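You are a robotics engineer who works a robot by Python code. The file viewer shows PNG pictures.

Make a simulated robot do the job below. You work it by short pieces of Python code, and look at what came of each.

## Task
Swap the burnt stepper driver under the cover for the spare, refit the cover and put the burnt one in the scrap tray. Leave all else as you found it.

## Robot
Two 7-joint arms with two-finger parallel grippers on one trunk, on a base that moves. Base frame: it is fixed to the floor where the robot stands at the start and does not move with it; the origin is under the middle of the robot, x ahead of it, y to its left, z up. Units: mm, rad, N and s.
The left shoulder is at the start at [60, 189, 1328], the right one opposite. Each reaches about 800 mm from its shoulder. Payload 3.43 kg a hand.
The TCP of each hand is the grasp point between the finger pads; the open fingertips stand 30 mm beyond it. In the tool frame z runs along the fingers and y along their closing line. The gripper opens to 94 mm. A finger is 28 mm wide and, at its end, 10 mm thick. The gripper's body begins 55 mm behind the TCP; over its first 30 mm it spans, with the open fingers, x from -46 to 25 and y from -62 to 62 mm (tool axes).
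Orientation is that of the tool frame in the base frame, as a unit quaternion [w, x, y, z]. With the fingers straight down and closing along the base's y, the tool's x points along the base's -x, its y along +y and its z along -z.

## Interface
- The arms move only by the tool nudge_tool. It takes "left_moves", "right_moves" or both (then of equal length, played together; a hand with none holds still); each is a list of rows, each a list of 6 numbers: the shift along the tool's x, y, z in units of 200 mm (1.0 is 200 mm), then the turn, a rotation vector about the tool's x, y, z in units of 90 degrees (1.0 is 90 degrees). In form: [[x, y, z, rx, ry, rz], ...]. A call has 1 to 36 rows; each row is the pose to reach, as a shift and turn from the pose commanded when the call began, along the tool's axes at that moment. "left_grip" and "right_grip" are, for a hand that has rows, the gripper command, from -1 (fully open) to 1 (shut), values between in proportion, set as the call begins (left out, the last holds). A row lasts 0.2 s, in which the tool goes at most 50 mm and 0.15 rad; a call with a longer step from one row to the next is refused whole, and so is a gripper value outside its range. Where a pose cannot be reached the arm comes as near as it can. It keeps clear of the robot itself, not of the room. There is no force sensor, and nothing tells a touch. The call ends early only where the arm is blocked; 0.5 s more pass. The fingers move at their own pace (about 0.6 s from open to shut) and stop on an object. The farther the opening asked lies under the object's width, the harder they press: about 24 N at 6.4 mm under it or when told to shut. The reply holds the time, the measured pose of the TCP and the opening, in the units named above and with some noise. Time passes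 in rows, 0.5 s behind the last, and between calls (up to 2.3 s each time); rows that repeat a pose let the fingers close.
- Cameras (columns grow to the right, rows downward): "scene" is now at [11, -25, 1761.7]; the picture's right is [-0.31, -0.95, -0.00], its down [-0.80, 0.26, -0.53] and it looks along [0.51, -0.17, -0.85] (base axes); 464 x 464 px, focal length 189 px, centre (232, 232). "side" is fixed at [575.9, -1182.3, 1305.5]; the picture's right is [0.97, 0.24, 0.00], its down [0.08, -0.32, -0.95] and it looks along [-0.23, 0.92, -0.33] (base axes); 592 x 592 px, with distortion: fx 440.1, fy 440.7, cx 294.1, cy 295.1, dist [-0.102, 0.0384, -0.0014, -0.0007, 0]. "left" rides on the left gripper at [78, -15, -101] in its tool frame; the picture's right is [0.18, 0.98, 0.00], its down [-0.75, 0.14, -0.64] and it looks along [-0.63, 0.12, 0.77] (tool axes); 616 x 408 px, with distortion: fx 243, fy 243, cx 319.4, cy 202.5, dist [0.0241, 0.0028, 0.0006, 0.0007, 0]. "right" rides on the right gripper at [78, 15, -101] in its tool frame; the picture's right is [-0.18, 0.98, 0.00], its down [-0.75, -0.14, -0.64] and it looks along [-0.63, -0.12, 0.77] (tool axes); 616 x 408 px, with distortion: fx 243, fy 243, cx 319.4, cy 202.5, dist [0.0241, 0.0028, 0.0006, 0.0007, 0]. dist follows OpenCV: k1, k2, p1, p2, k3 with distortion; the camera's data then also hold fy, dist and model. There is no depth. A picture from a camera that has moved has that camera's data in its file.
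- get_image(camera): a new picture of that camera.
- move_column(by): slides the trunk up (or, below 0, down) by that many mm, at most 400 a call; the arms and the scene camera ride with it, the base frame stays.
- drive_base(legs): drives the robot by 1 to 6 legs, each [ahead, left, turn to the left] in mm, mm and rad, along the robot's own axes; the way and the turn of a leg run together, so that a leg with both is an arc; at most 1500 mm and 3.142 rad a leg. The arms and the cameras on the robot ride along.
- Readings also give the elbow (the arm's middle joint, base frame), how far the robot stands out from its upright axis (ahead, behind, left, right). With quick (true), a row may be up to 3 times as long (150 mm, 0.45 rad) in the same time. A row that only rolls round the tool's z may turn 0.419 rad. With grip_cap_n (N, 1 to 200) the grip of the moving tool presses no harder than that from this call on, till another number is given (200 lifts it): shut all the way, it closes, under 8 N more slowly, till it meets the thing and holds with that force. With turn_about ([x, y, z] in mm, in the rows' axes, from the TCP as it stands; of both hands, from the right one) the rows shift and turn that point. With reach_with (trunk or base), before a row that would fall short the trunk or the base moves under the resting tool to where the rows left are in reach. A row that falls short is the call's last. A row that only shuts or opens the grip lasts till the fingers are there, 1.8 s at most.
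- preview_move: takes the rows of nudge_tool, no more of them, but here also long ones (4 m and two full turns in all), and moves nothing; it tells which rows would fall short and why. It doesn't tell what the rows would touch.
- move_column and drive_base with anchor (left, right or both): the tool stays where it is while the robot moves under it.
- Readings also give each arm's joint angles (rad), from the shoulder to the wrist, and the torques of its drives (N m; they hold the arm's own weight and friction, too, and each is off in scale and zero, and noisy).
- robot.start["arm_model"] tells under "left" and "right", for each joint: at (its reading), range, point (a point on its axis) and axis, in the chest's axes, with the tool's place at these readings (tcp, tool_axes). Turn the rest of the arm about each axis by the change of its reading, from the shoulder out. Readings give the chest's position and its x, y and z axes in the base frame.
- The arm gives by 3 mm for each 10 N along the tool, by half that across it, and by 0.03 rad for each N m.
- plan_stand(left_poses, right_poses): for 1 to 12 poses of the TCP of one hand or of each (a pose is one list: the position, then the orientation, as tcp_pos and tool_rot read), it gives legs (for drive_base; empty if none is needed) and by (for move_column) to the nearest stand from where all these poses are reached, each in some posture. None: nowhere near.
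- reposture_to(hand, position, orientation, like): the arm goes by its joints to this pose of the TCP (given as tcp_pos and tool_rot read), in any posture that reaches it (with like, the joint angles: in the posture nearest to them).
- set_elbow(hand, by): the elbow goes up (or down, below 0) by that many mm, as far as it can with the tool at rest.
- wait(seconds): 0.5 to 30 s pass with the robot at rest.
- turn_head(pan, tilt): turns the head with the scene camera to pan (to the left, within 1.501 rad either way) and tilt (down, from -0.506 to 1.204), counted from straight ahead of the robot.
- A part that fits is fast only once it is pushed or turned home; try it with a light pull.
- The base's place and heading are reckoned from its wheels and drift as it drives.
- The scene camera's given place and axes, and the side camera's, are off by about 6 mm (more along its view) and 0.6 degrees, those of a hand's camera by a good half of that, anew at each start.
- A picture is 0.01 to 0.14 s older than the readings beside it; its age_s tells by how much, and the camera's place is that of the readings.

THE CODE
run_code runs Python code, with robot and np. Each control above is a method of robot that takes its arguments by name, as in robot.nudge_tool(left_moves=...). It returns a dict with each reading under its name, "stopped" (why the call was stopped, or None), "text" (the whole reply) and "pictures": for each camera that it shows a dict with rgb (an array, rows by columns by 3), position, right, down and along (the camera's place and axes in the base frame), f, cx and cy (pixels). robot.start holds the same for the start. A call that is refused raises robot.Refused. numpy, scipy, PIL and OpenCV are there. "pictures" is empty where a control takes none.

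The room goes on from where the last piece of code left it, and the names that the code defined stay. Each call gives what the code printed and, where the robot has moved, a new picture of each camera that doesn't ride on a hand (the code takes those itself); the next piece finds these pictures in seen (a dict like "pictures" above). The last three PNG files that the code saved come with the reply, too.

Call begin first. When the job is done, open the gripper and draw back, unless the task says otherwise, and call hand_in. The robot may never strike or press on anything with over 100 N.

Request:
begin()

```text
The code runs in /workdir/runs/start0.
time: 0.0
left_tcp_pos: [413.6, -16.3, 1114.4]
left_tool_rot: [0.0, 0.0, 1.0, 0.0]
left_finger_gap: 93.9
left_joint angles: [-0.524, 0.628, 0.23, 1.735, 0.0, 0.548, 0.524]
left_joint torques: [-0.56, -13.51, -8.87, -4.19, 0.03, 0.03, 0.09]
left_elbow: [263.7, 72.8, 1534.6]
right_tcp_pos: [296.7, -434.7, 1153.7]
right_tool_rot: [-0.001, 0.0, 1.0, 0.001]
right_finger_gap: 94.0
right_joint angles: [0.806, 0.333, 0.337, 1.97, 0.0, 0.501, -0.806]
right_joint torques: [0.36, -8.85, -8.11, -3.98, -0.17, 0.1, -0.01]
right_elbow: [184.9, -315.4, 1579.9]
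trunk travel left (down, up): [-900.0, 90.0]
robot x, y, heading: [-2.9, 0.1, -0.003]
stands out: [468.0, 230.0, 277.0, 497.0]
chest position: [0.8, -3.2, 1327.1]
chest axes: [[1.0, 0.0, -0.0013], [0.0, 1.0, 0.0014], [0.0013, -0.0014, 1.0]]
head pan, tilt: [-0.318, 1.009]
at 0 s; pictures: scene, side
```

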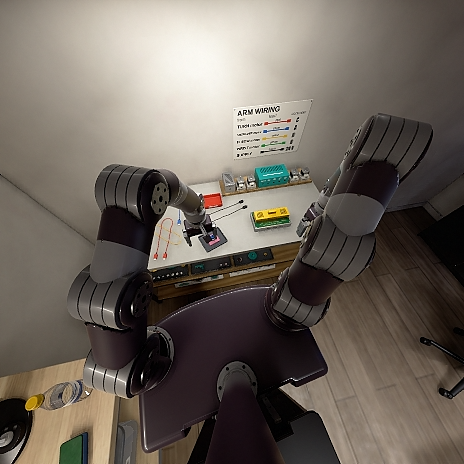

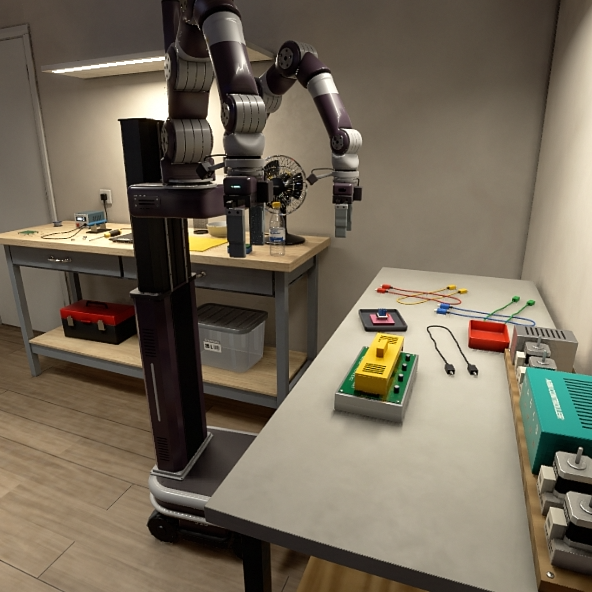

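```python
from PIL import Image
import numpy as np, cv2
print(robot.start.keys())
print(robot.start['arm_model'])
def save(p,name,s=1):
    im=Image.fromarray(p['rgb'])
    if s!=1: im=im.resize((int(im.width*s),int(im.height*s)),Image.LANCZOS)
    im.save(name)
r=robot.get_image(camera='left'); print(r.keys()); 
pl=r['pictures']['left']; print({k:v for k,v in pl.items() if k!='rgb'})
save(pl,'l.png',2)
r=robot.get_image(camera='right'); pr=r['pictures']['right'];save(pr,'r.png',2)
r=robot.get_image(camera='scene'); ps=r['pictures']['scene'];print({k:v for k,v in ps.items() if k!='rgb'})
Image.fromarray(ps['rgb'][90:310,130:350]).resize((1100,1100),Image.LANCZOS).save('s.png')
```

```text
dict_keys(['stopped', 'text', 'time', 'left_tcp_pos', 'left_tool_rot', 'left_finger_gap', 'left_joint angles', 'left_joint torques', 'left_elbow', 'right_tcp_pos', 'right_tool_rot', 'right_finger_gap', 'right_joint angles', 'right_joint torques', 'right_elbow', 'trunk travel left (down, up)', 'robot x, y, heading', 'stands out', 'chest position', 'chest axes', 'head pan, tilt', 'pictures', 'arm_model'])
{'left': {'at': [-0.5236, 0.62902, 0.22951, 1.73538, 0.00017, 0.54734, 0.52342], 'range': [[-2.25147, 2.25147], [-0.31416, 2.70526], [-0.45379, 1.65806], [0.03491, 2.56563], [-2.86234, 2.86234], [-2.00713, 0.95993], [-3.00197, 3.00197]], 'point': [[58.4, 190.5, -99.8], [58.2, 190.6, 0.2], [139.0, 144.1, 128.8], [262.5, 72.8, 206.5], [327.3, 35.4, 150.8], [410.4, -12.7, -6.0], [410.6, -12.8, -76.0]], 'axis': [[-0.0013, 0.0014, 1.0], [0.5, 0.866, -0.0005], [0.5, 0.866, -0.0005], [0.5, 0.866, -0.0005], [-0.4521, 0.2616, 0.8528], [0.4999, 0.8661, -0.0006], [-0.0016, 0.0016, 1.0]], 'slides': [False, False, False, False, False, False, False], 'tcp': [410.8, -13.1, -211.0], 'tool_axes': [[-1.0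, 0.0001, -0.0016], [0.0001, 1.0, -0.0016], [0.0016, -0.0016, -1.0]]}, 'right': {'at': [0.80687, 0.33249, 0.33702, 1.9703, -0.00017, 0.50126, -0.80687], 'range': [[-2.25147, 2.25147], [-0.31416, 2.70526], [-0.45379, 1.65806], [0.03491, 2.56563], [-2.86234, 2.86234], [-2.00713, 0.95993], [-3.00197, 3.00197]], 'point': [[58.4, -187.2, -99.3], [58.2, -187.0, 0.7], [93.9, -224.2, 150.9], [180.7, -314.9, 254.1], [230.6, -367.0, 195.0], [292.0, -431.1, 33.9], [292.2, -431.2, -36.1]], 'axis': [[0.0013, -0.0014, -1.0], [0.7221, 0.6917, 0.0], [0.7221, 0.6917, 0.0], [0.7221, 0.6917, 0.0], [0.3339, -0.3485, -0.8758], [0.722, 0.6919, -0.0001], [0.0016, -0.0018, -1.0]], 'slides': [False, False, False, False, False, False, False], 'tcp': [292.4, -431.5, -171.1], 'tool_axes': [[-1.0, -0.0001, -0.0016], [-0.0001, 1.0, -0.0018], [0.0016, -0.0018, -1.0]]}}
dict_keys(['stopped', 'text', 'taken', 'pictures'])
{'position': array([ 335.9,  -31.2, 1215.4]), 'right': array([-0.1837,  0.983 ,  0.0012]), 'down': array([0.7546, 0.1402, 0.6411]), 'along': array([ 0.6301,  0.1188, -0.7674]), 'f': 243.0, 'cx': 319.4, 'cy': 202.5, 'fy': 243.0, 'dist': array([0.0241, 0.0028, 0.0006, 0.0007, 0.    ]), 'model': 'radial', 'age_s': 0.046}
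{'position': array([  11. ,  -25. , 1761.7]), 'right': array([-3.123e-01, -9.500e-01, -9.000e-04]), 'down': array([-0.8043,  0.2649, -0.5319]), 'along': array([ 0.5056, -0.1654, -0.8468]), 'f': 188.7, 'cx': 232.0, 'cy': 232.0, 'age_s': 0.036}
at 0 s; pictures: l.png, r.png, s.png
```

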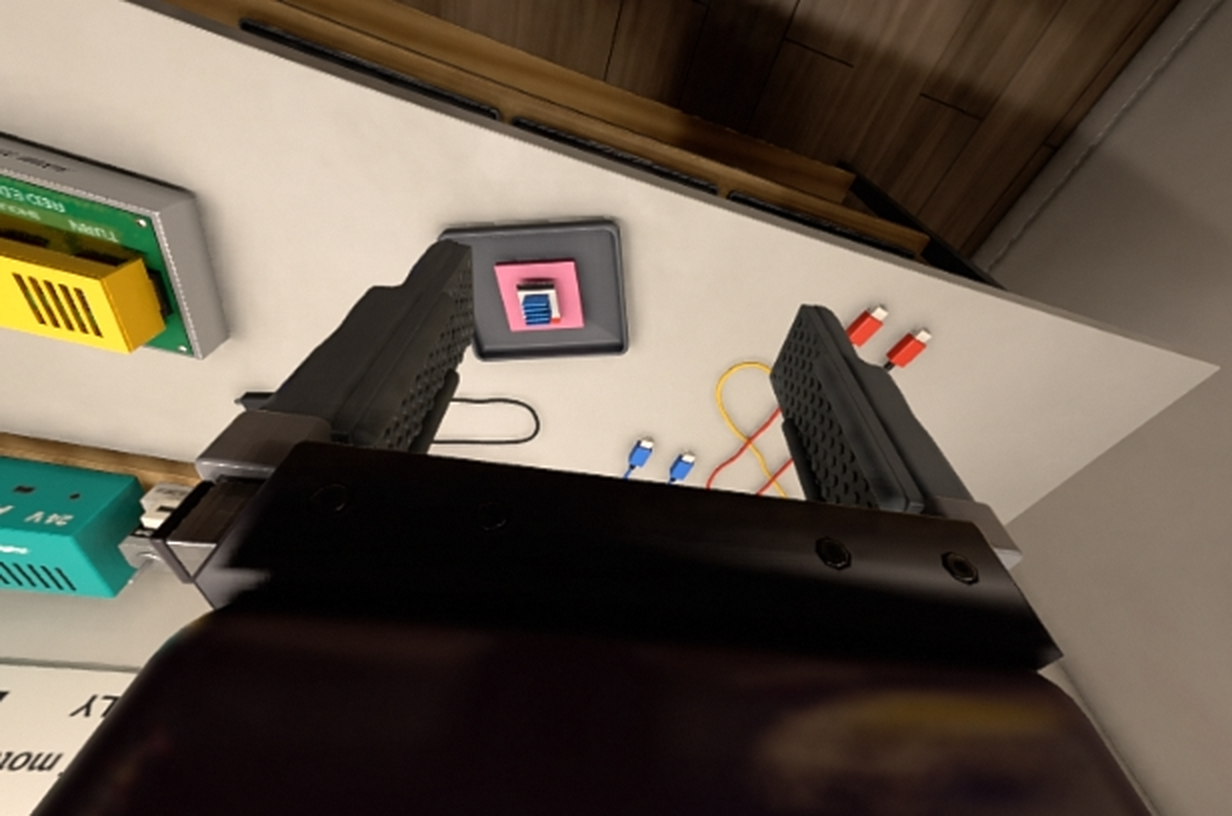

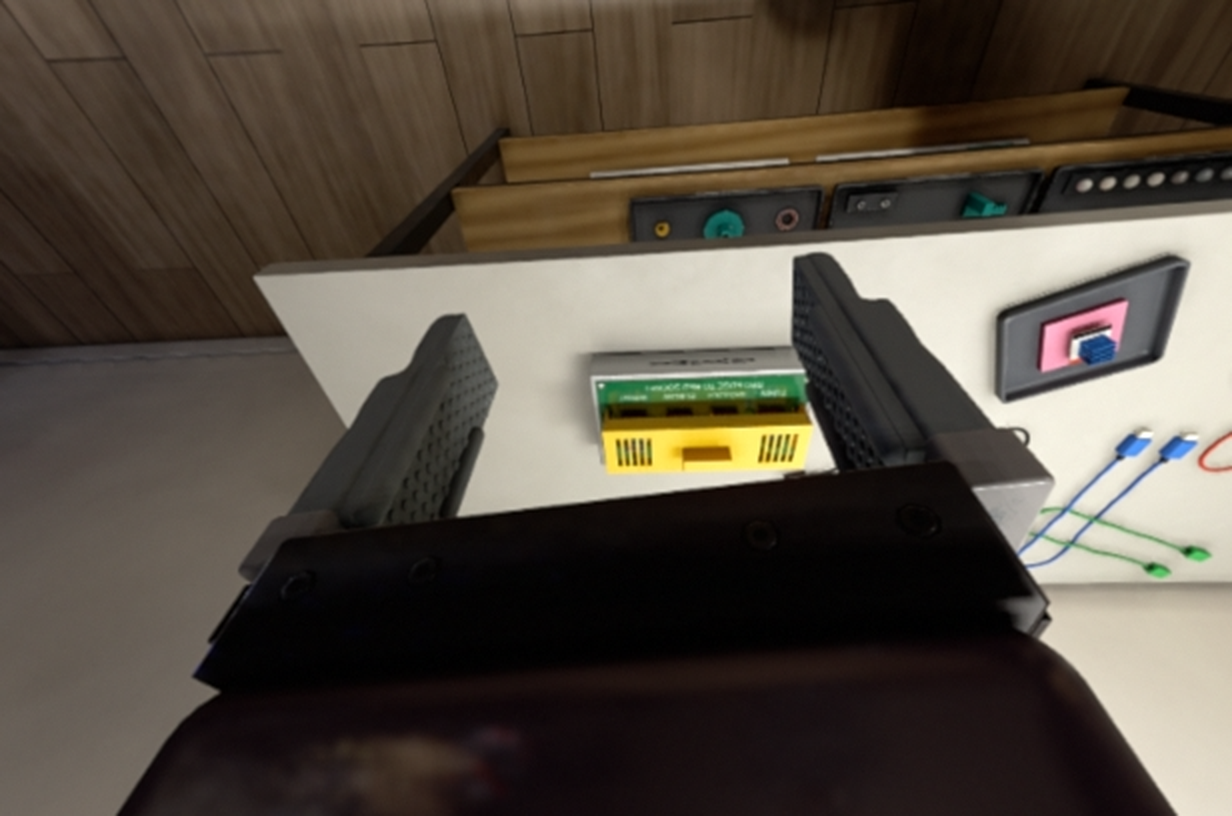

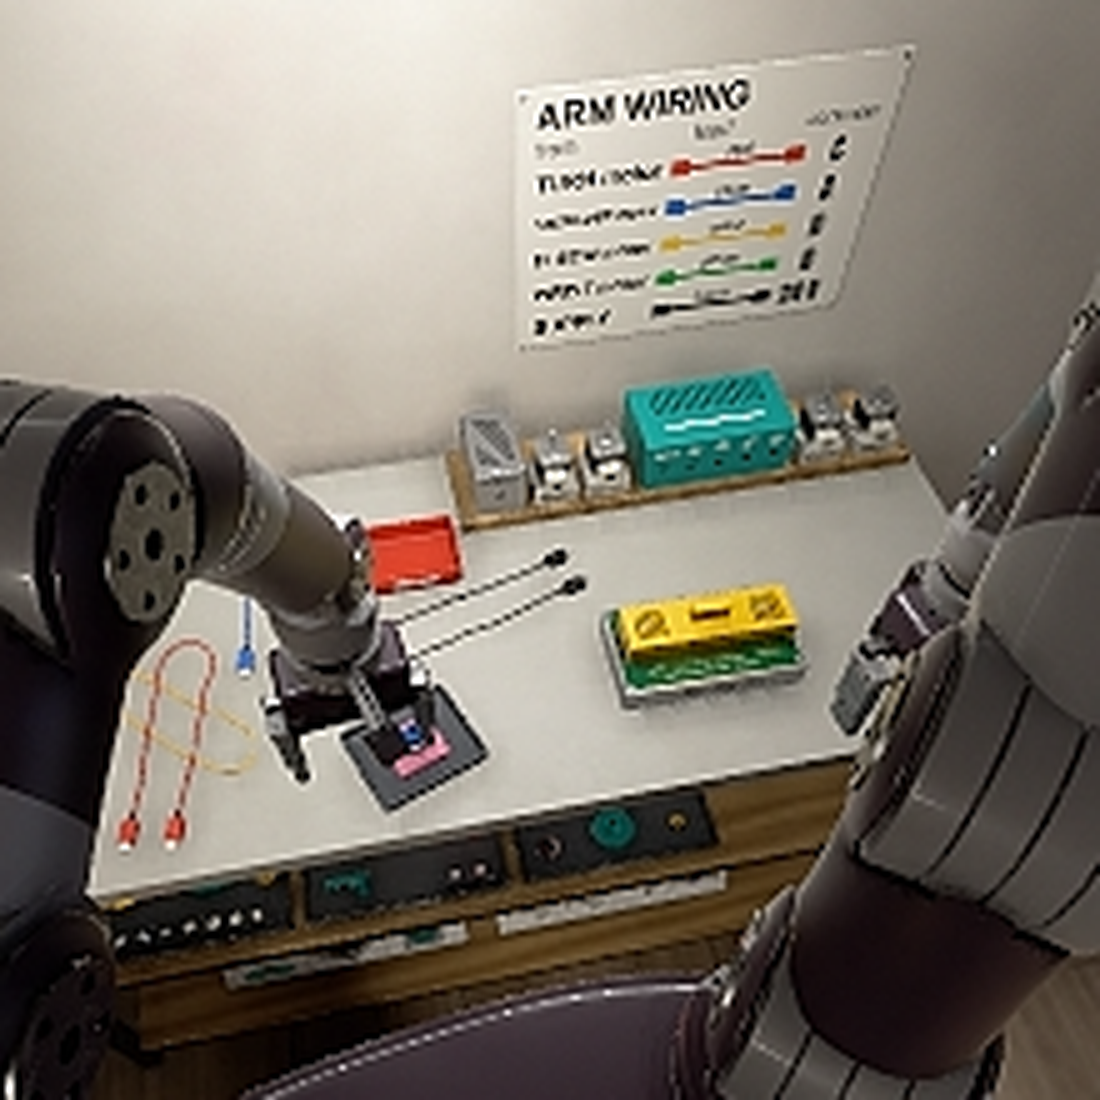

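```python
from scipy.spatial.transform import Rotation as Rot, Slerp
def Kd(p):
    K=np.array([[p['f'],0,p['cx']],[0,p.get('fy',p['f']),p['cy']],[0,0,1.]]); d=np.array(p.get('dist',np.zeros(5)),float)
    return K,d
def Rc(p):
    R=np.array([p['right'],p['down'],p['along']],float).T
    u,s,vt=np.linalg.svd(R); return u@vt
def ray(p,uv):
    K,d=Kd(p); n=cv2.undistortPoints(np.array([[uv]],float),K,d)[0,0]
    v=Rc(p)@np.array([n[0],n[1],1.]); return np.array(p['position'],float),v/np.linalg.norm(v)
def onz(p,uv,z):
    o,v=ray(p,uv); return o+v*(z-o[2])/v[2]
def proj(p,X):
    K,d=Kd(p); X=np.atleast_2d(np.array(X,float)); Xc=(X-p['position'])@Rc(p)
    return cv2.projectPoints(Xc,np.zeros(3),np.zeros(3),K,d)[0][:,0]
def tri(obs):
    A=np.zeros((3,3));b=np.zeros(3);rs=[]
    for p,uv in obs:
        o,v=ray(p,uv);M=np.eye(3)-np.outer(v,v);A+=M;b+=M@o;rs.append((o,M))
    X=np.linalg.solve(A,b); return X,[round(float(np.linalg.norm(M@(X-o))),1) for o,M in rs]
def pic(c): return robot.get_image(camera=c)['pictures'][c]
def crop(p,box,s,name,grid=0):
    from PIL import ImageDraw
    x0,y0,x1,y1=box
    im=Image.fromarray(p['rgb']).crop(box).resize((int((x1-x0)*s),int((y1-y0)*s)),Image.BICUBIC)
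    if grid:
        d=ImageDraw.Draw(im)
        for x in range((x0//grid+1)*grid,x1,grid):
            X=(x-x0+.5)*s; d.line([(X,0),(X,8)],fill=(255,0,255)); d.text((X+2,8),str(x),fill=(255,0,255))
        for y in range((y0//grid+1)*grid,y1,grid):
            Y=(y-y0+.5)*s; d.line([(0,Y),(8,Y)],fill=(255,0,255)); d.text((10,Y-5),str(y),fill=(255,0,255))
    im.save(name)
pd=pic('side')
crop(pd,(320,260,592,460),4.5,'side.png',20)
np.set_printoptions(precision=1,suppress=True)
# spare heatsink top
print('spare',tri([(pl,(268,154)),(pr,(550,175)),(pd,(382,312))]))
print('cover knob',tri([(pr,(353,228)),(ps,(130+712/5,90+610/5)),(pd,(382,343))]))
print('table corner R',tri([(pr,(127,138)),(pd,(205,508))]))
print('table corner L',tri([(pl,(610,184)),(pd,(383,267))]))
```

```text
spare (array([532. , -70.7, 885.2]), [5.7, 5.3, 5.1])
cover knob (array([ 546.7, -423.6,  952. ]), [9.6, 7.1, 7.6])
table corner R (array([ 346.5, -780.7,  852.9]), [5.9, 5.9])
table corner L (array([505.3, 542.2, 840.9]), [2.4, 2.4])
at 0 s; pictures: side.png
```

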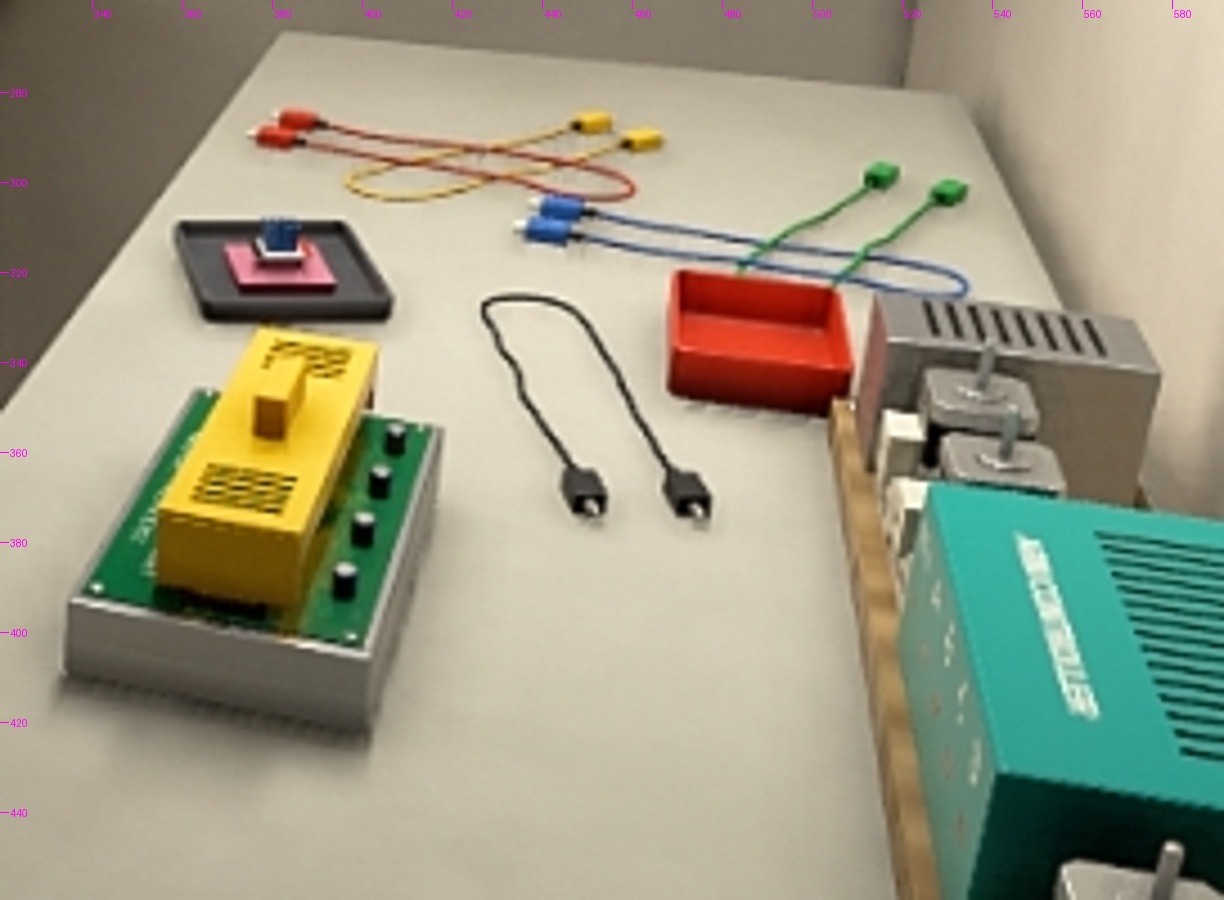

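```python
def q2R(q): return Rot.from_quat([q[1],q[2],q[3],q[0]])
def R2q(R):
    q=R.as_quat(); return [q[3],q[0],q[1],q[2]]
DOWN=q2R([0,0,1,0])
def ori(yaw=0,pitch=0,roll=0):
    # yaw about base z (deg); pitch>0: fingers lean outward(+x of yawed frame)
    return Rot.from_euler('z',yaw,degrees=True)*Rot.from_euler('y',-pitch,degrees=True)*Rot.from_euler('x',roll,degrees=True)*DOWN
S={'last':robot.start}
def pose(h,r=None):
    r=r or S['last']; return np.array(r[h+'_tcp_pos'],float),q2R(r[h+'_tool_rot'])
CMD={h:pose(h) for h in('left','right')}
def rows_to(h,P,R,step=30,rstep=0.12,hold=0):
    P0,R0=CMD[h]; d=R0.inv().apply(np.array(P,float)-P0); rv=(R0.inv()*R).as_rotvec()
    n=max(1,int(np.ceil(np.linalg.norm(d)/step)),int(np.ceil(np.linalg.norm(rv)/rstep)))
    rows=[list(np.r_[d*(i/n)/200,rv*(i/n)/(np.pi/2)]) for i in range(1,n+1)]
    return rows+[rows[-1]]*hold
def show(r,h):
    P,R=pose(h,r); e=(R*CMD[h][1].inv()).as_rotvec(degrees=True)
    print(f"t={r['time']} {h} P={P} errP={P-CMD[h][0]} errR={np.round(e,2).tolist()} gap={r[h+'_finger_gap']} stop={r['stopped']}")
def go(h,P=None,R=None,grip=None,step=30,rstep=0.12,hold=0,quiet=False,**kw):
    P=CMD[h][0] if P is None else np.array(P,float); R=CMD[h][1] if R is None else R
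    rows=rows_to(h,P,R,step,rstep,hold)
    assert len(rows)<=36,len(rows)
    a={h+'_moves':rows}
    if grip is not None: a[h+'_grip']=grip
    r=robot.nudge_tool(**a,**kw); S['last']=r; CMD[h]=(P.copy(),R)
    if not quiet or r['stopped']: show(r,h)
    if r['stopped']: print(r['text'])
    return r
def prev(h,P,R):
    r=robot.preview_move(**{h+'_moves':rows_to(h,P,R,step=60,rstep=.3)}); print(r['text'])
print(onz(ps,(130+412/5,90+550/5),870), onz(pd,(489,332),860))
prev('right',[547,-424,900],ori(-7))
prev('right',[532,-71,880],ori(-30))
prev('right',[770,-150,900],ori(-7))
prev('left',[770,-150,900],ori(-7))
prev('left',[532,-71,880],ori(-30))
print(robot.wait(seconds=0.5)['text'])
```

```text
[ 805.9 -156.6  870. ] [810.8 -86.1 860. ]
every row is in reach
right hand would fall short: row 9 (row 9: the arm would meet the other arm; short by 18.0 mm and 0.017 rad; the last pose is in reach with the trunk moved by -50.0 mm; with reach_with the robot looks for a place from which the rows are in reach)
right hand would fall short: row 8, 9, 10, 11 (row 8: joint 6 at its end (1 is at the shoulder); short by 21.0 mm and 0.0 rad; no clear posture reaches the last pose from here; it does with the base 200.0 mm ahead and 0.0 to the left and the trunk moved by -150.0; with reach_with the robot looks for a place from which the rows are in reach)
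left hand would fall short: row 4, 5, 6, 7, 8 (row 4: joint 6 at its end (1 is at the shoulder); short by 40.0 mm and 0.0 rad; no clear posture reaches the last pose from here; it does with the base 300.0 mm ahead and 0.0 to the left and the trunk moved by -150.0; with reach_with the robot looks for a place from which the rows are in reach)
every row is in reach
time: 0.5
left_tcp_pos: [414.8, -15.8, 1115.6]
left_tool_rot: [0.0, 0.0, 1.0, 0.0]
left_finger_gap: 93.9
left_joint angles: [-0.524, 0.63, 0.229, 1.733, 0.0, 0.552, 0.524]
left_joint torques: [-0.57, -13.55, -8.75, -4.04, 0.03, 0.03, 0.11]
left_elbow: [263.7, 72.8, 1534.6]
right_tcp_pos: [295.2, -434.4, 1154.3]
right_tool_rot: [-0.001, 0.0, 1.0, 0.001]
right_finger_gap: 94.0
right_joint angles: [0.805, 0.335, 0.337, 1.969, 0.0, 0.504, -0.805]
right_joint torques: [0.47, -9.06, -8.05, -3.9, -0.14, 0.08, -0.03]
right_elbow: [184.9, -315.4, 1579.9]
trunk travel left (down, up): [-900.0, 90.0]
robot x, y, heading: [-2.9, 0.1, -0.003]
stands out: [469.0, 230.0, 277.0, 497.0]
chest position: [0.8, -3.2, 1327.1]
chest axes: [[1.0, 0.0, -0.0014], [0.0, 1.0, 0.0014], [0.0014, -0.0014, 1.0]]
head pan, tilt: [-0.318, 1.009]
at 1 s; pictures: scene, side
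```

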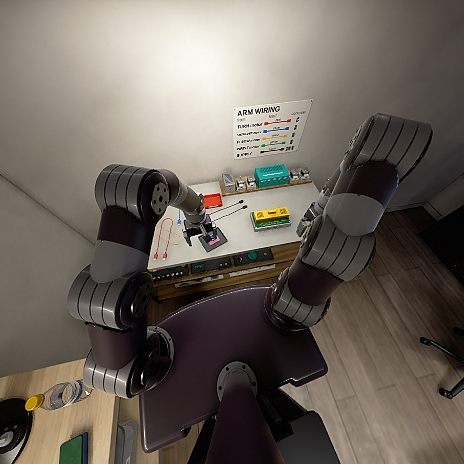

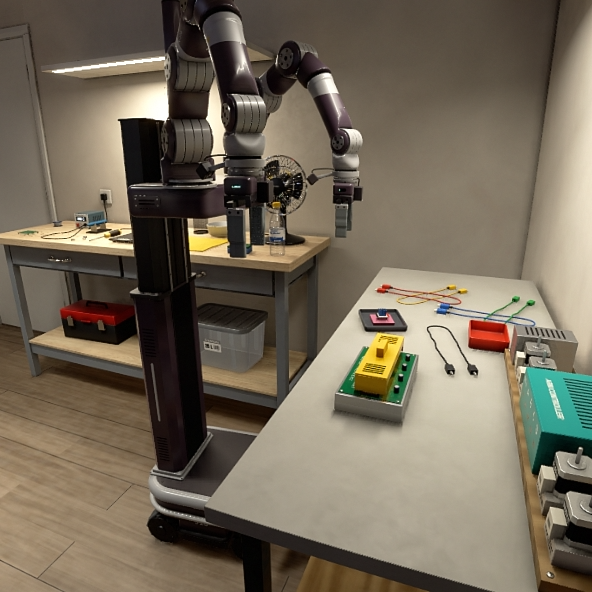

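```python
go('right',[500,-420,1030],ori(-7,-10))
p1=pic('right'); save(p1,'a.png',2)
go('right',[540,-420,1010],ori(-7,-25))
p2=pic('right'); save(p2,'b.png',2)
```

```text
t=3.2 right P=[ 498.5 -420.6 1031.2] errP=[-1.5 -0.6  1.2] errR=[-0.05, -0.11, -0.02] gap=94.0 stop=None
t=4.0 right P=[ 499.  -420.4 1031.5] errP=[-41.   -0.4  21.5] errR=[-1.59, -14.44, 0.05] gap=94.0 stop=None
at 4 s; pictures: scene, side, a.png, b.png
```

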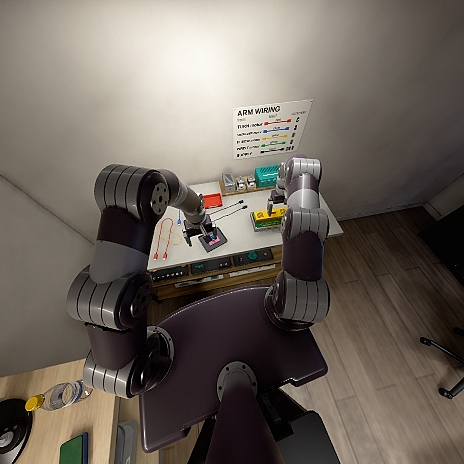

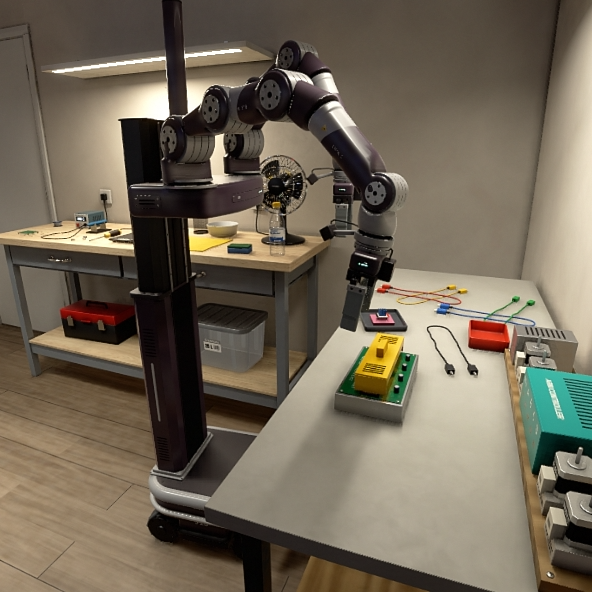

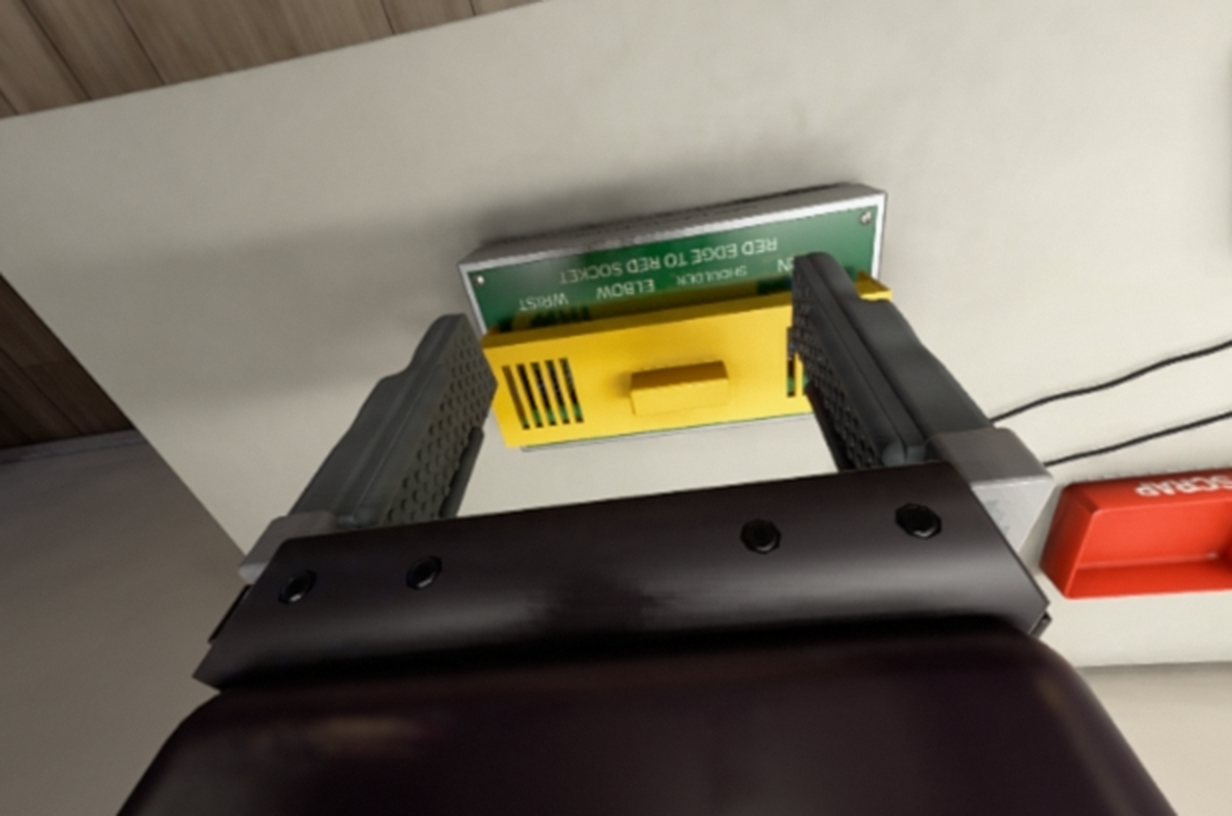

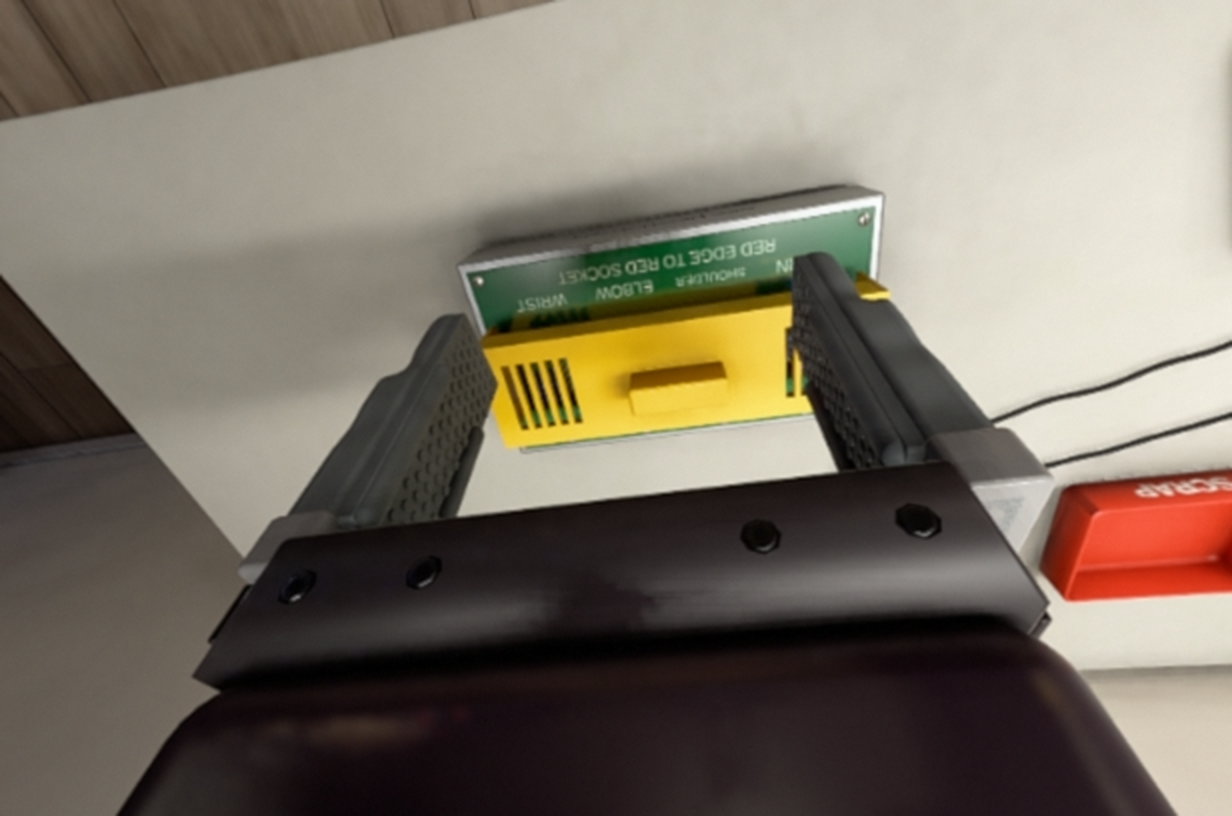

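```python
print(S['last']['text'])
```

```text
time: 4.0
left_tcp_pos: [414.5, -15.6, 1116.0]
left_tool_rot: [0.0, 0.0, 1.0, 0.0]
left_finger_gap: 93.9
left_joint angles: [-0.524, 0.623, 0.237, 1.733, -0.002, 0.548, 0.525]
left_joint torques: [-0.63, -13.0, -8.75, -4.41, 0.02, -0.03, 0.09]
left_elbow: [262.8, 70.5, 1533.2]
right_tcp_pos: [499.0, -420.4, 1031.5]
right_tool_rot: [-0.091, 0.06, 0.994, 0.007]
right_finger_gap: 94.0
right_joint angles: [0.459, 1.208, 0.058, 1.08, -0.07, 0.967, -0.293]
right_joint torques: [0.42, -14.56, -10.15, -5.28, -0.22, 0.24, -0.01]
right_elbow: [336.7, -326.5, 1400.2]
right hand out of reach, approached as far as the arm can: row 1 (row 1: joint 6 at its end (1 is at the shoulder); short by 14.0 mm and 0.087 rad)
right joints allow a turn about the tool's z of: [3.316, -2.618]
trunk travel left (down, up): [-900.0, 90.0]
robot x, y, heading: [-2.9, 0.1, -0.003]
stands out: [588.0, 230.0, 277.0, 484.0]
chest position: [2.0, -1.9, 1328.6]
chest axes: [[1.0, 0.0, -0.002], [0.0, 1.0, 0.0013], [0.002, -0.0013, 1.0]]
head pan, tilt: [-0.318, 1.009]
at 4 s; pictures: none, as the robot has not moved
```

```python
def meas(h,n=4):
    Ps=[];Rs=[]
    for i in range(n):
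        r=robot.wait(seconds=0.5);P,R=pose(h,r);Ps.append(P);Rs.append(R.as_quat())
    S['last']=r
    return np.mean(Ps,0),Rot.from_quat(Rs).mean(),np.std(Ps,0)
def sync(h,n=4):
    P,R,s=meas(h,n); CMD[h]=(P,R); return P,R
_go=go
def go(h,P=None,R=None,**kw):
    r=_go(h,P,R,**kw)
    if 'out of reach' in r['text'] or r['stopped']:
        print([l for l in r['text'].split('\n') if 'reach' in l or 'stop' in l or 'block' in l]); sync(h); print('resynced',CMD[h][0])
    return r
np.set_printoptions(precision=2,suppress=True)
print(meas('right',6))
sync('right');sync('left')
go('right',[470,-415,990],ori(-7,0))
p3=pic('right'); save(p3,'a.png',2)
go('right',[450,-415,950],ori(-7,15))
p4=pic('right'); save(p4,'b.png',2)
for i in range(4):
    p=pic('right'); print(p['position'],p['along'].round(4).tolist())
```

```text
(array([ 500.13, -420.12, 1030.35]), Rotation.from_matrix(array([[-0.98,  0.12, -0.18],
                            [ 0.12,  0.99,  0.02],
                            [ 0.18,  0.  , -0.98]])), array([0.05, 0.04, 0.05]))
t=12.1 right P=[ 470.6 -415.2  989.1] errP=[ 0.6 -0.2 -0.9] errR=[-0.11, 0.12, 0.0] gap=94.0 stop=None
t=13.1 right P=[ 449.8 -414.7  951.2] errP=[-0.2  0.3  1.2] errR=[-0.48, -0.05, 0.12] gap=94.0 stop=None
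[ 351.1 -388.3 1028.2] [0.7875, -0.2206, -0.5756]
[ 351.1 -388.3 1028.2] [0.7875, -0.2206, -0.5756]
[ 351.1 -388.3 1028.2] [0.7875, -0.2206, -0.5756]
[ 351.1 -388.3 1028.2] [0.7875, -0.2206, -0.5756]
at 13 s; pictures: scene, side, a.png, b.png
```

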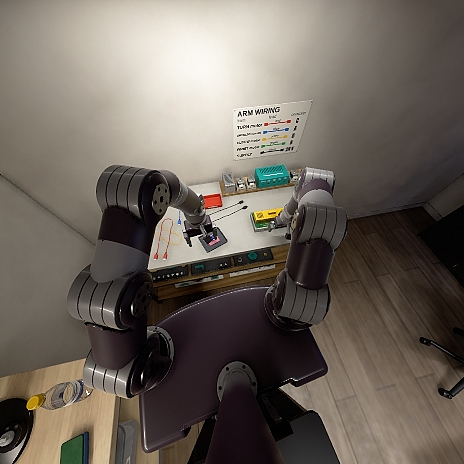

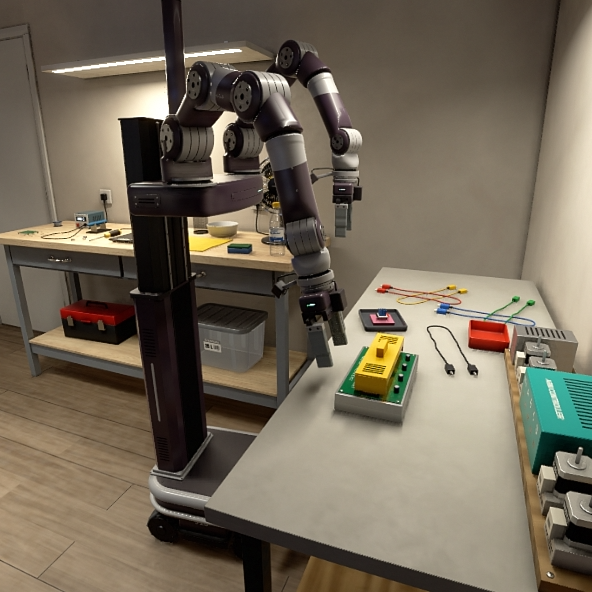

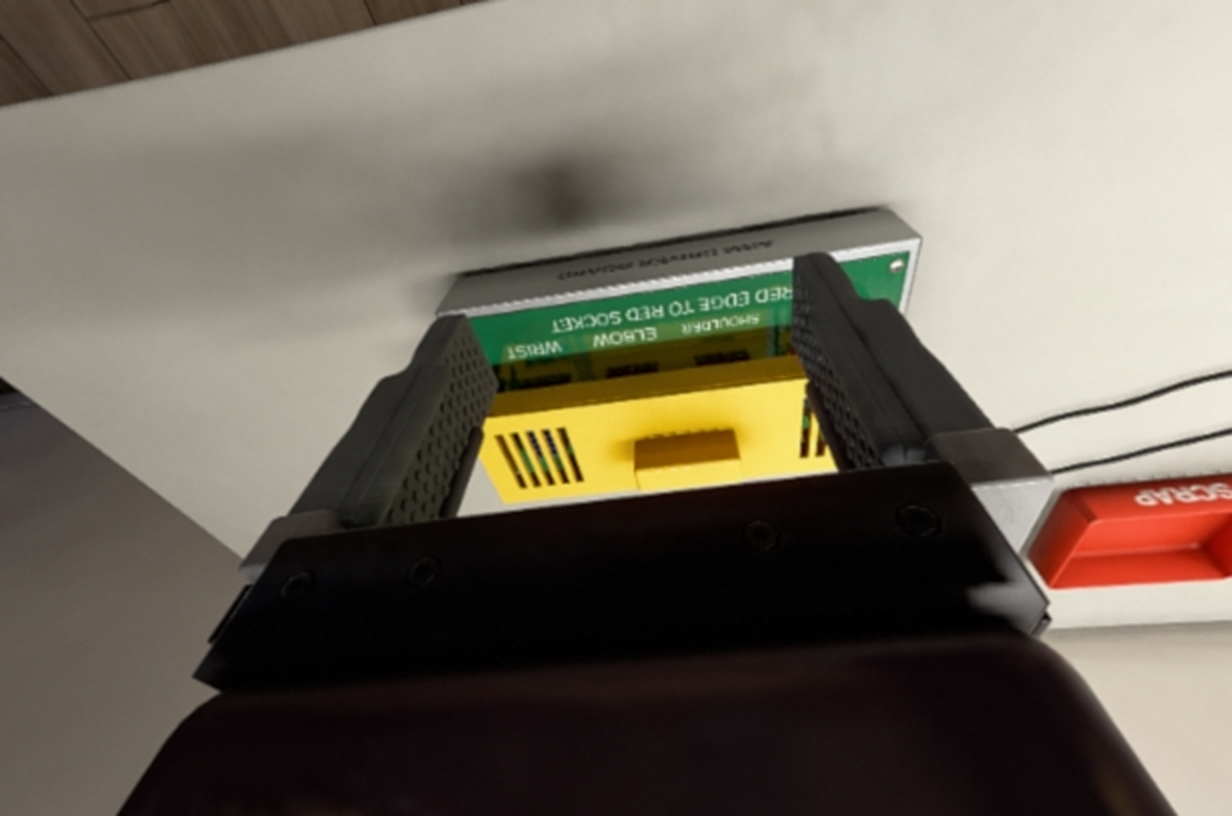

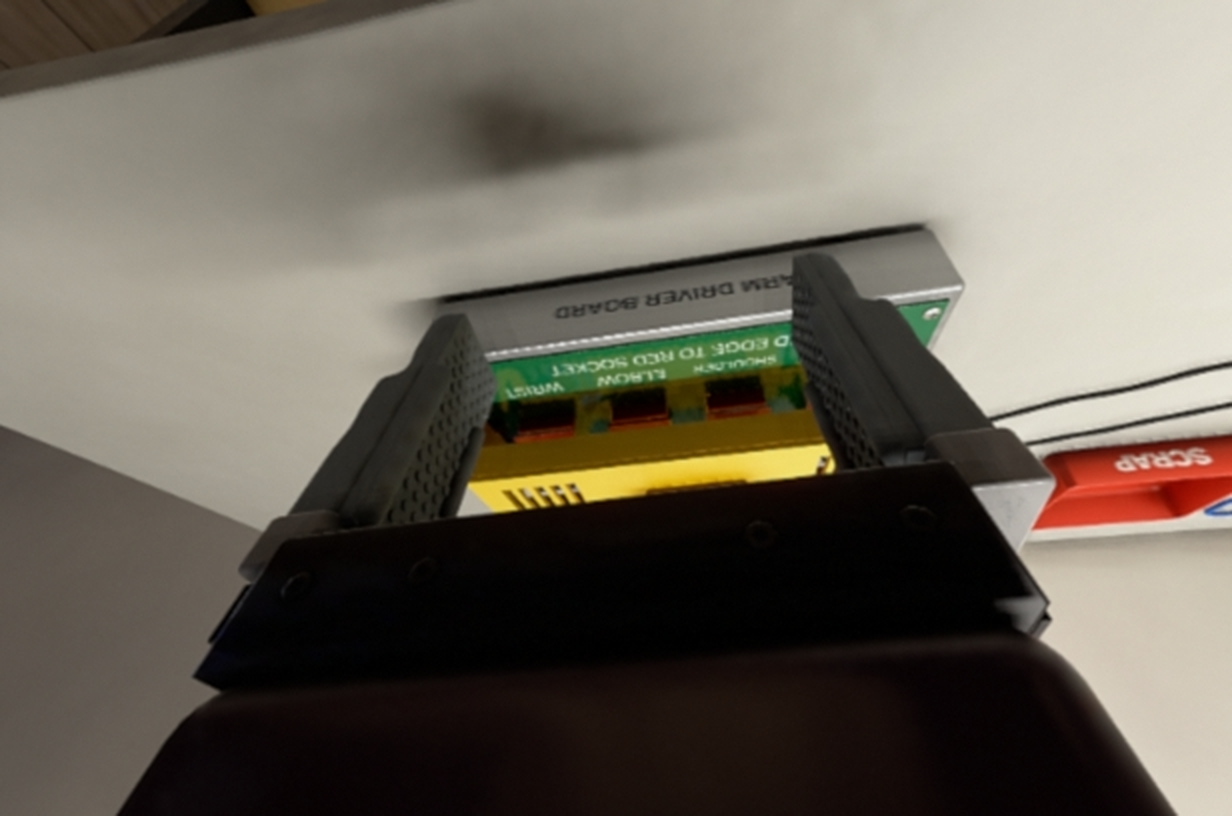

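```python
SN=[]
def snap(h,w=1.0,tag=''):
    r=robot.wait(seconds=w); S['last']=r
    p=dict(pic(h)); p['P'],p['R']=pose(h,r); p['gap']=r[h+'_finger_gap']; p['h']=h; p['tag']=tag; p['q']=r[h+'_joint angles']
    SN.append(p); print('snap',len(SN)-1,h,p['P'],'err',p['P']-CMD[h][0],np.round((p['R']*CMD[h][1].inv()).as_rotvec(degrees=True),2),'gap',p['gap']); return p
def sheet(ps_,name,cols=2,s=1.0,box=None,rot=False):
    ims=[]
    for p in ps_:
        im=Image.fromarray(p['rgb'])
        if box: im=im.crop(box)
        im=im.resize((int(im.width*s),int(im.height*s)),Image.BICUBIC)
        if rot: im=im.rotate(180)
        ims.append(im)
    w,h=ims[0].size; rows=(len(ims)+cols-1)//cols
    o=Image.new('RGB',(w*cols,h*rows))
    for i,im in enumerate(ims): o.paste(im,((i%cols)*w,(i//cols)*h))
    o.save(name)
snap('right')
go('right',[470,-415,1010],ori(-7,0),quiet=True)
go('right',[530,-420,1010],ori(-7,0),quiet=True); snap('right')
go('right',[530,-450,1010],ori(38,0),quiet=True); snap('right')
go('right',[540,-460,1010],ori(83,0),quiet=True); snap('right')
go('right',[540,-400,1010],ori(-52,0),quiet=True); snap('right')
go('right',[550,-390,1010],ori(-97,0),quiet=True); snap('right')
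sheet(SN,'a.png',2,1.25)
```

```text
snap 0 right [ 450.3 -415.1  950.4] err [ 0.3 -0.1  0.4] [-0.48 -0.05  0.12] gap 94.0
snap 1 right [ 528.4 -418.6 1010.5] err [-1.6  1.4  0.5] [-0.01 -0.23 -0.22] gap 94.0
snap 2 right [ 529.4 -448.3 1010.8] err [-0.6  1.7  0.8] [-0.25 -0.33 -0.08] gap 94.0
snap 3 right [ 538.  -458.  1010.7] err [-2.   2.   0.7] [-0.09 -0.08 -0.22] gap 94.0
snap 4 right [ 539.6 -398.3 1012.1] err [-0.4  1.7  2.1] [-0.3  -0.36 -0.05] gap 94.0
snap 5 right [ 548.5 -388.7 1011.8] err [-1.5  1.3  1.8] [-0.25 -0.07  0.19] gap 94.0
at 32 s; pictures: scene, side, a.png
```

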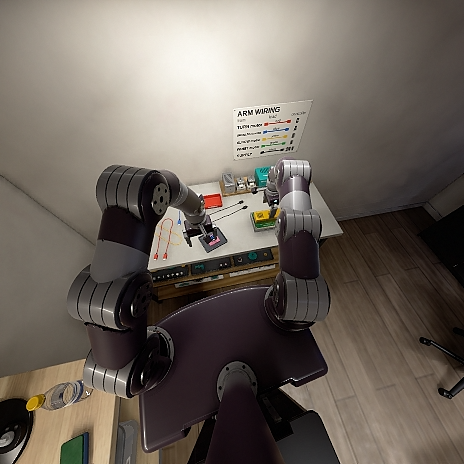

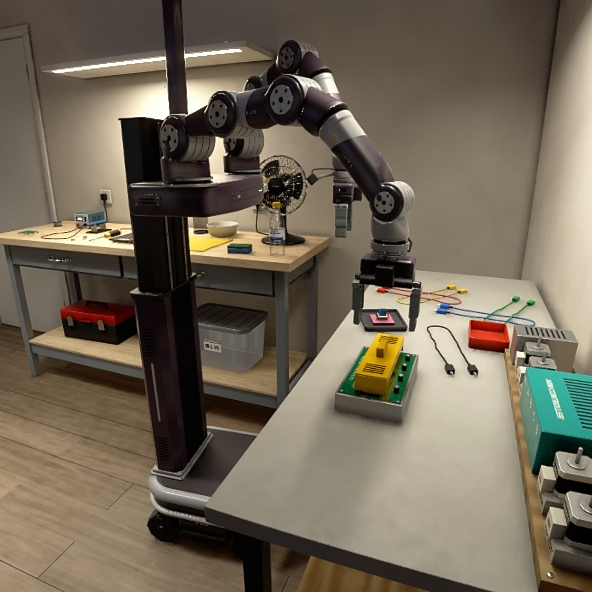

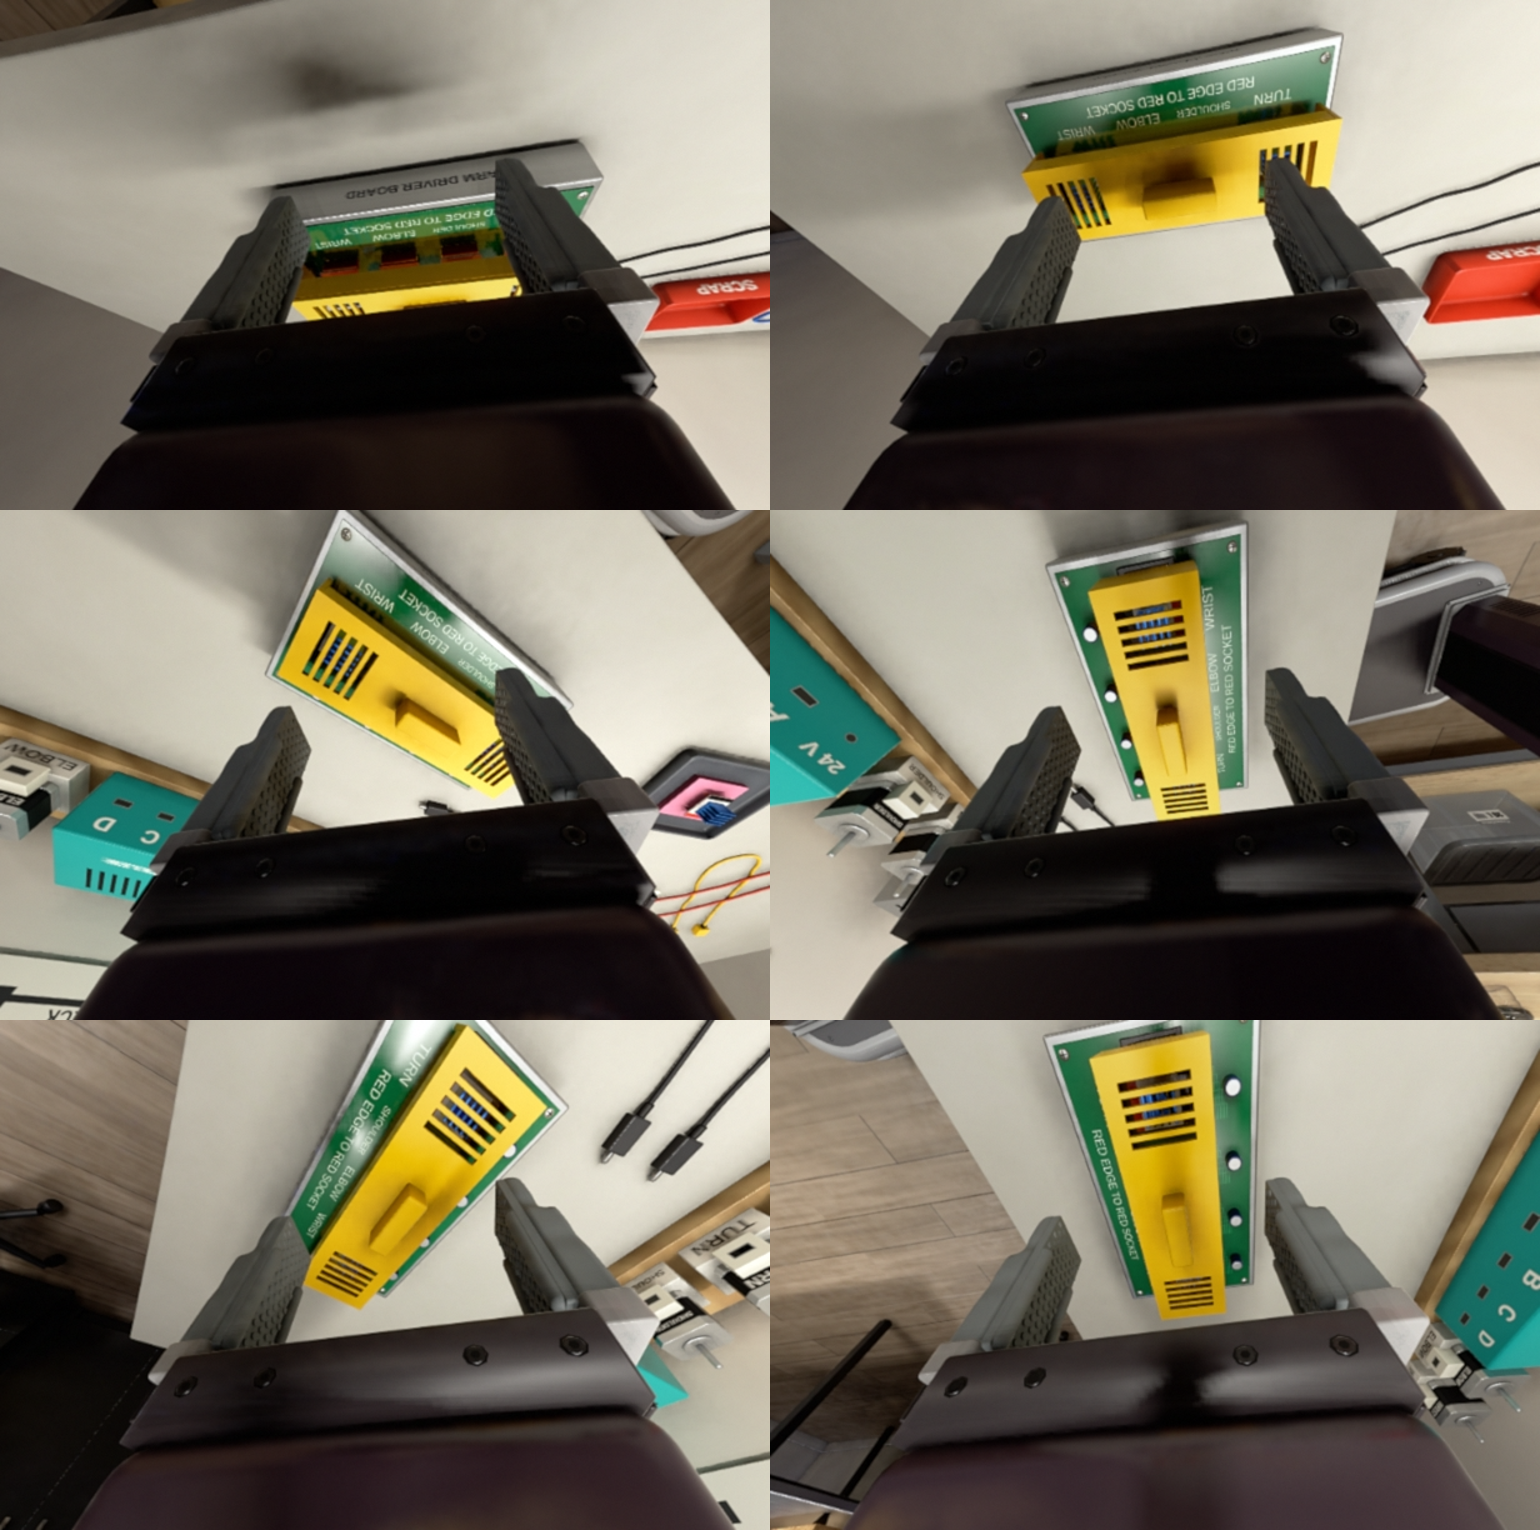

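```python
crop(SN[1],(170,10,480,210),4.5,'a.png',20)
crop(SN[3],(200,0,400,260),5,'b.png',20)
crop(SN[5],(200,0,410,260),5,'c.png',20)
```

```text
at 32 s; pictures: a.png, b.png, c.png
```

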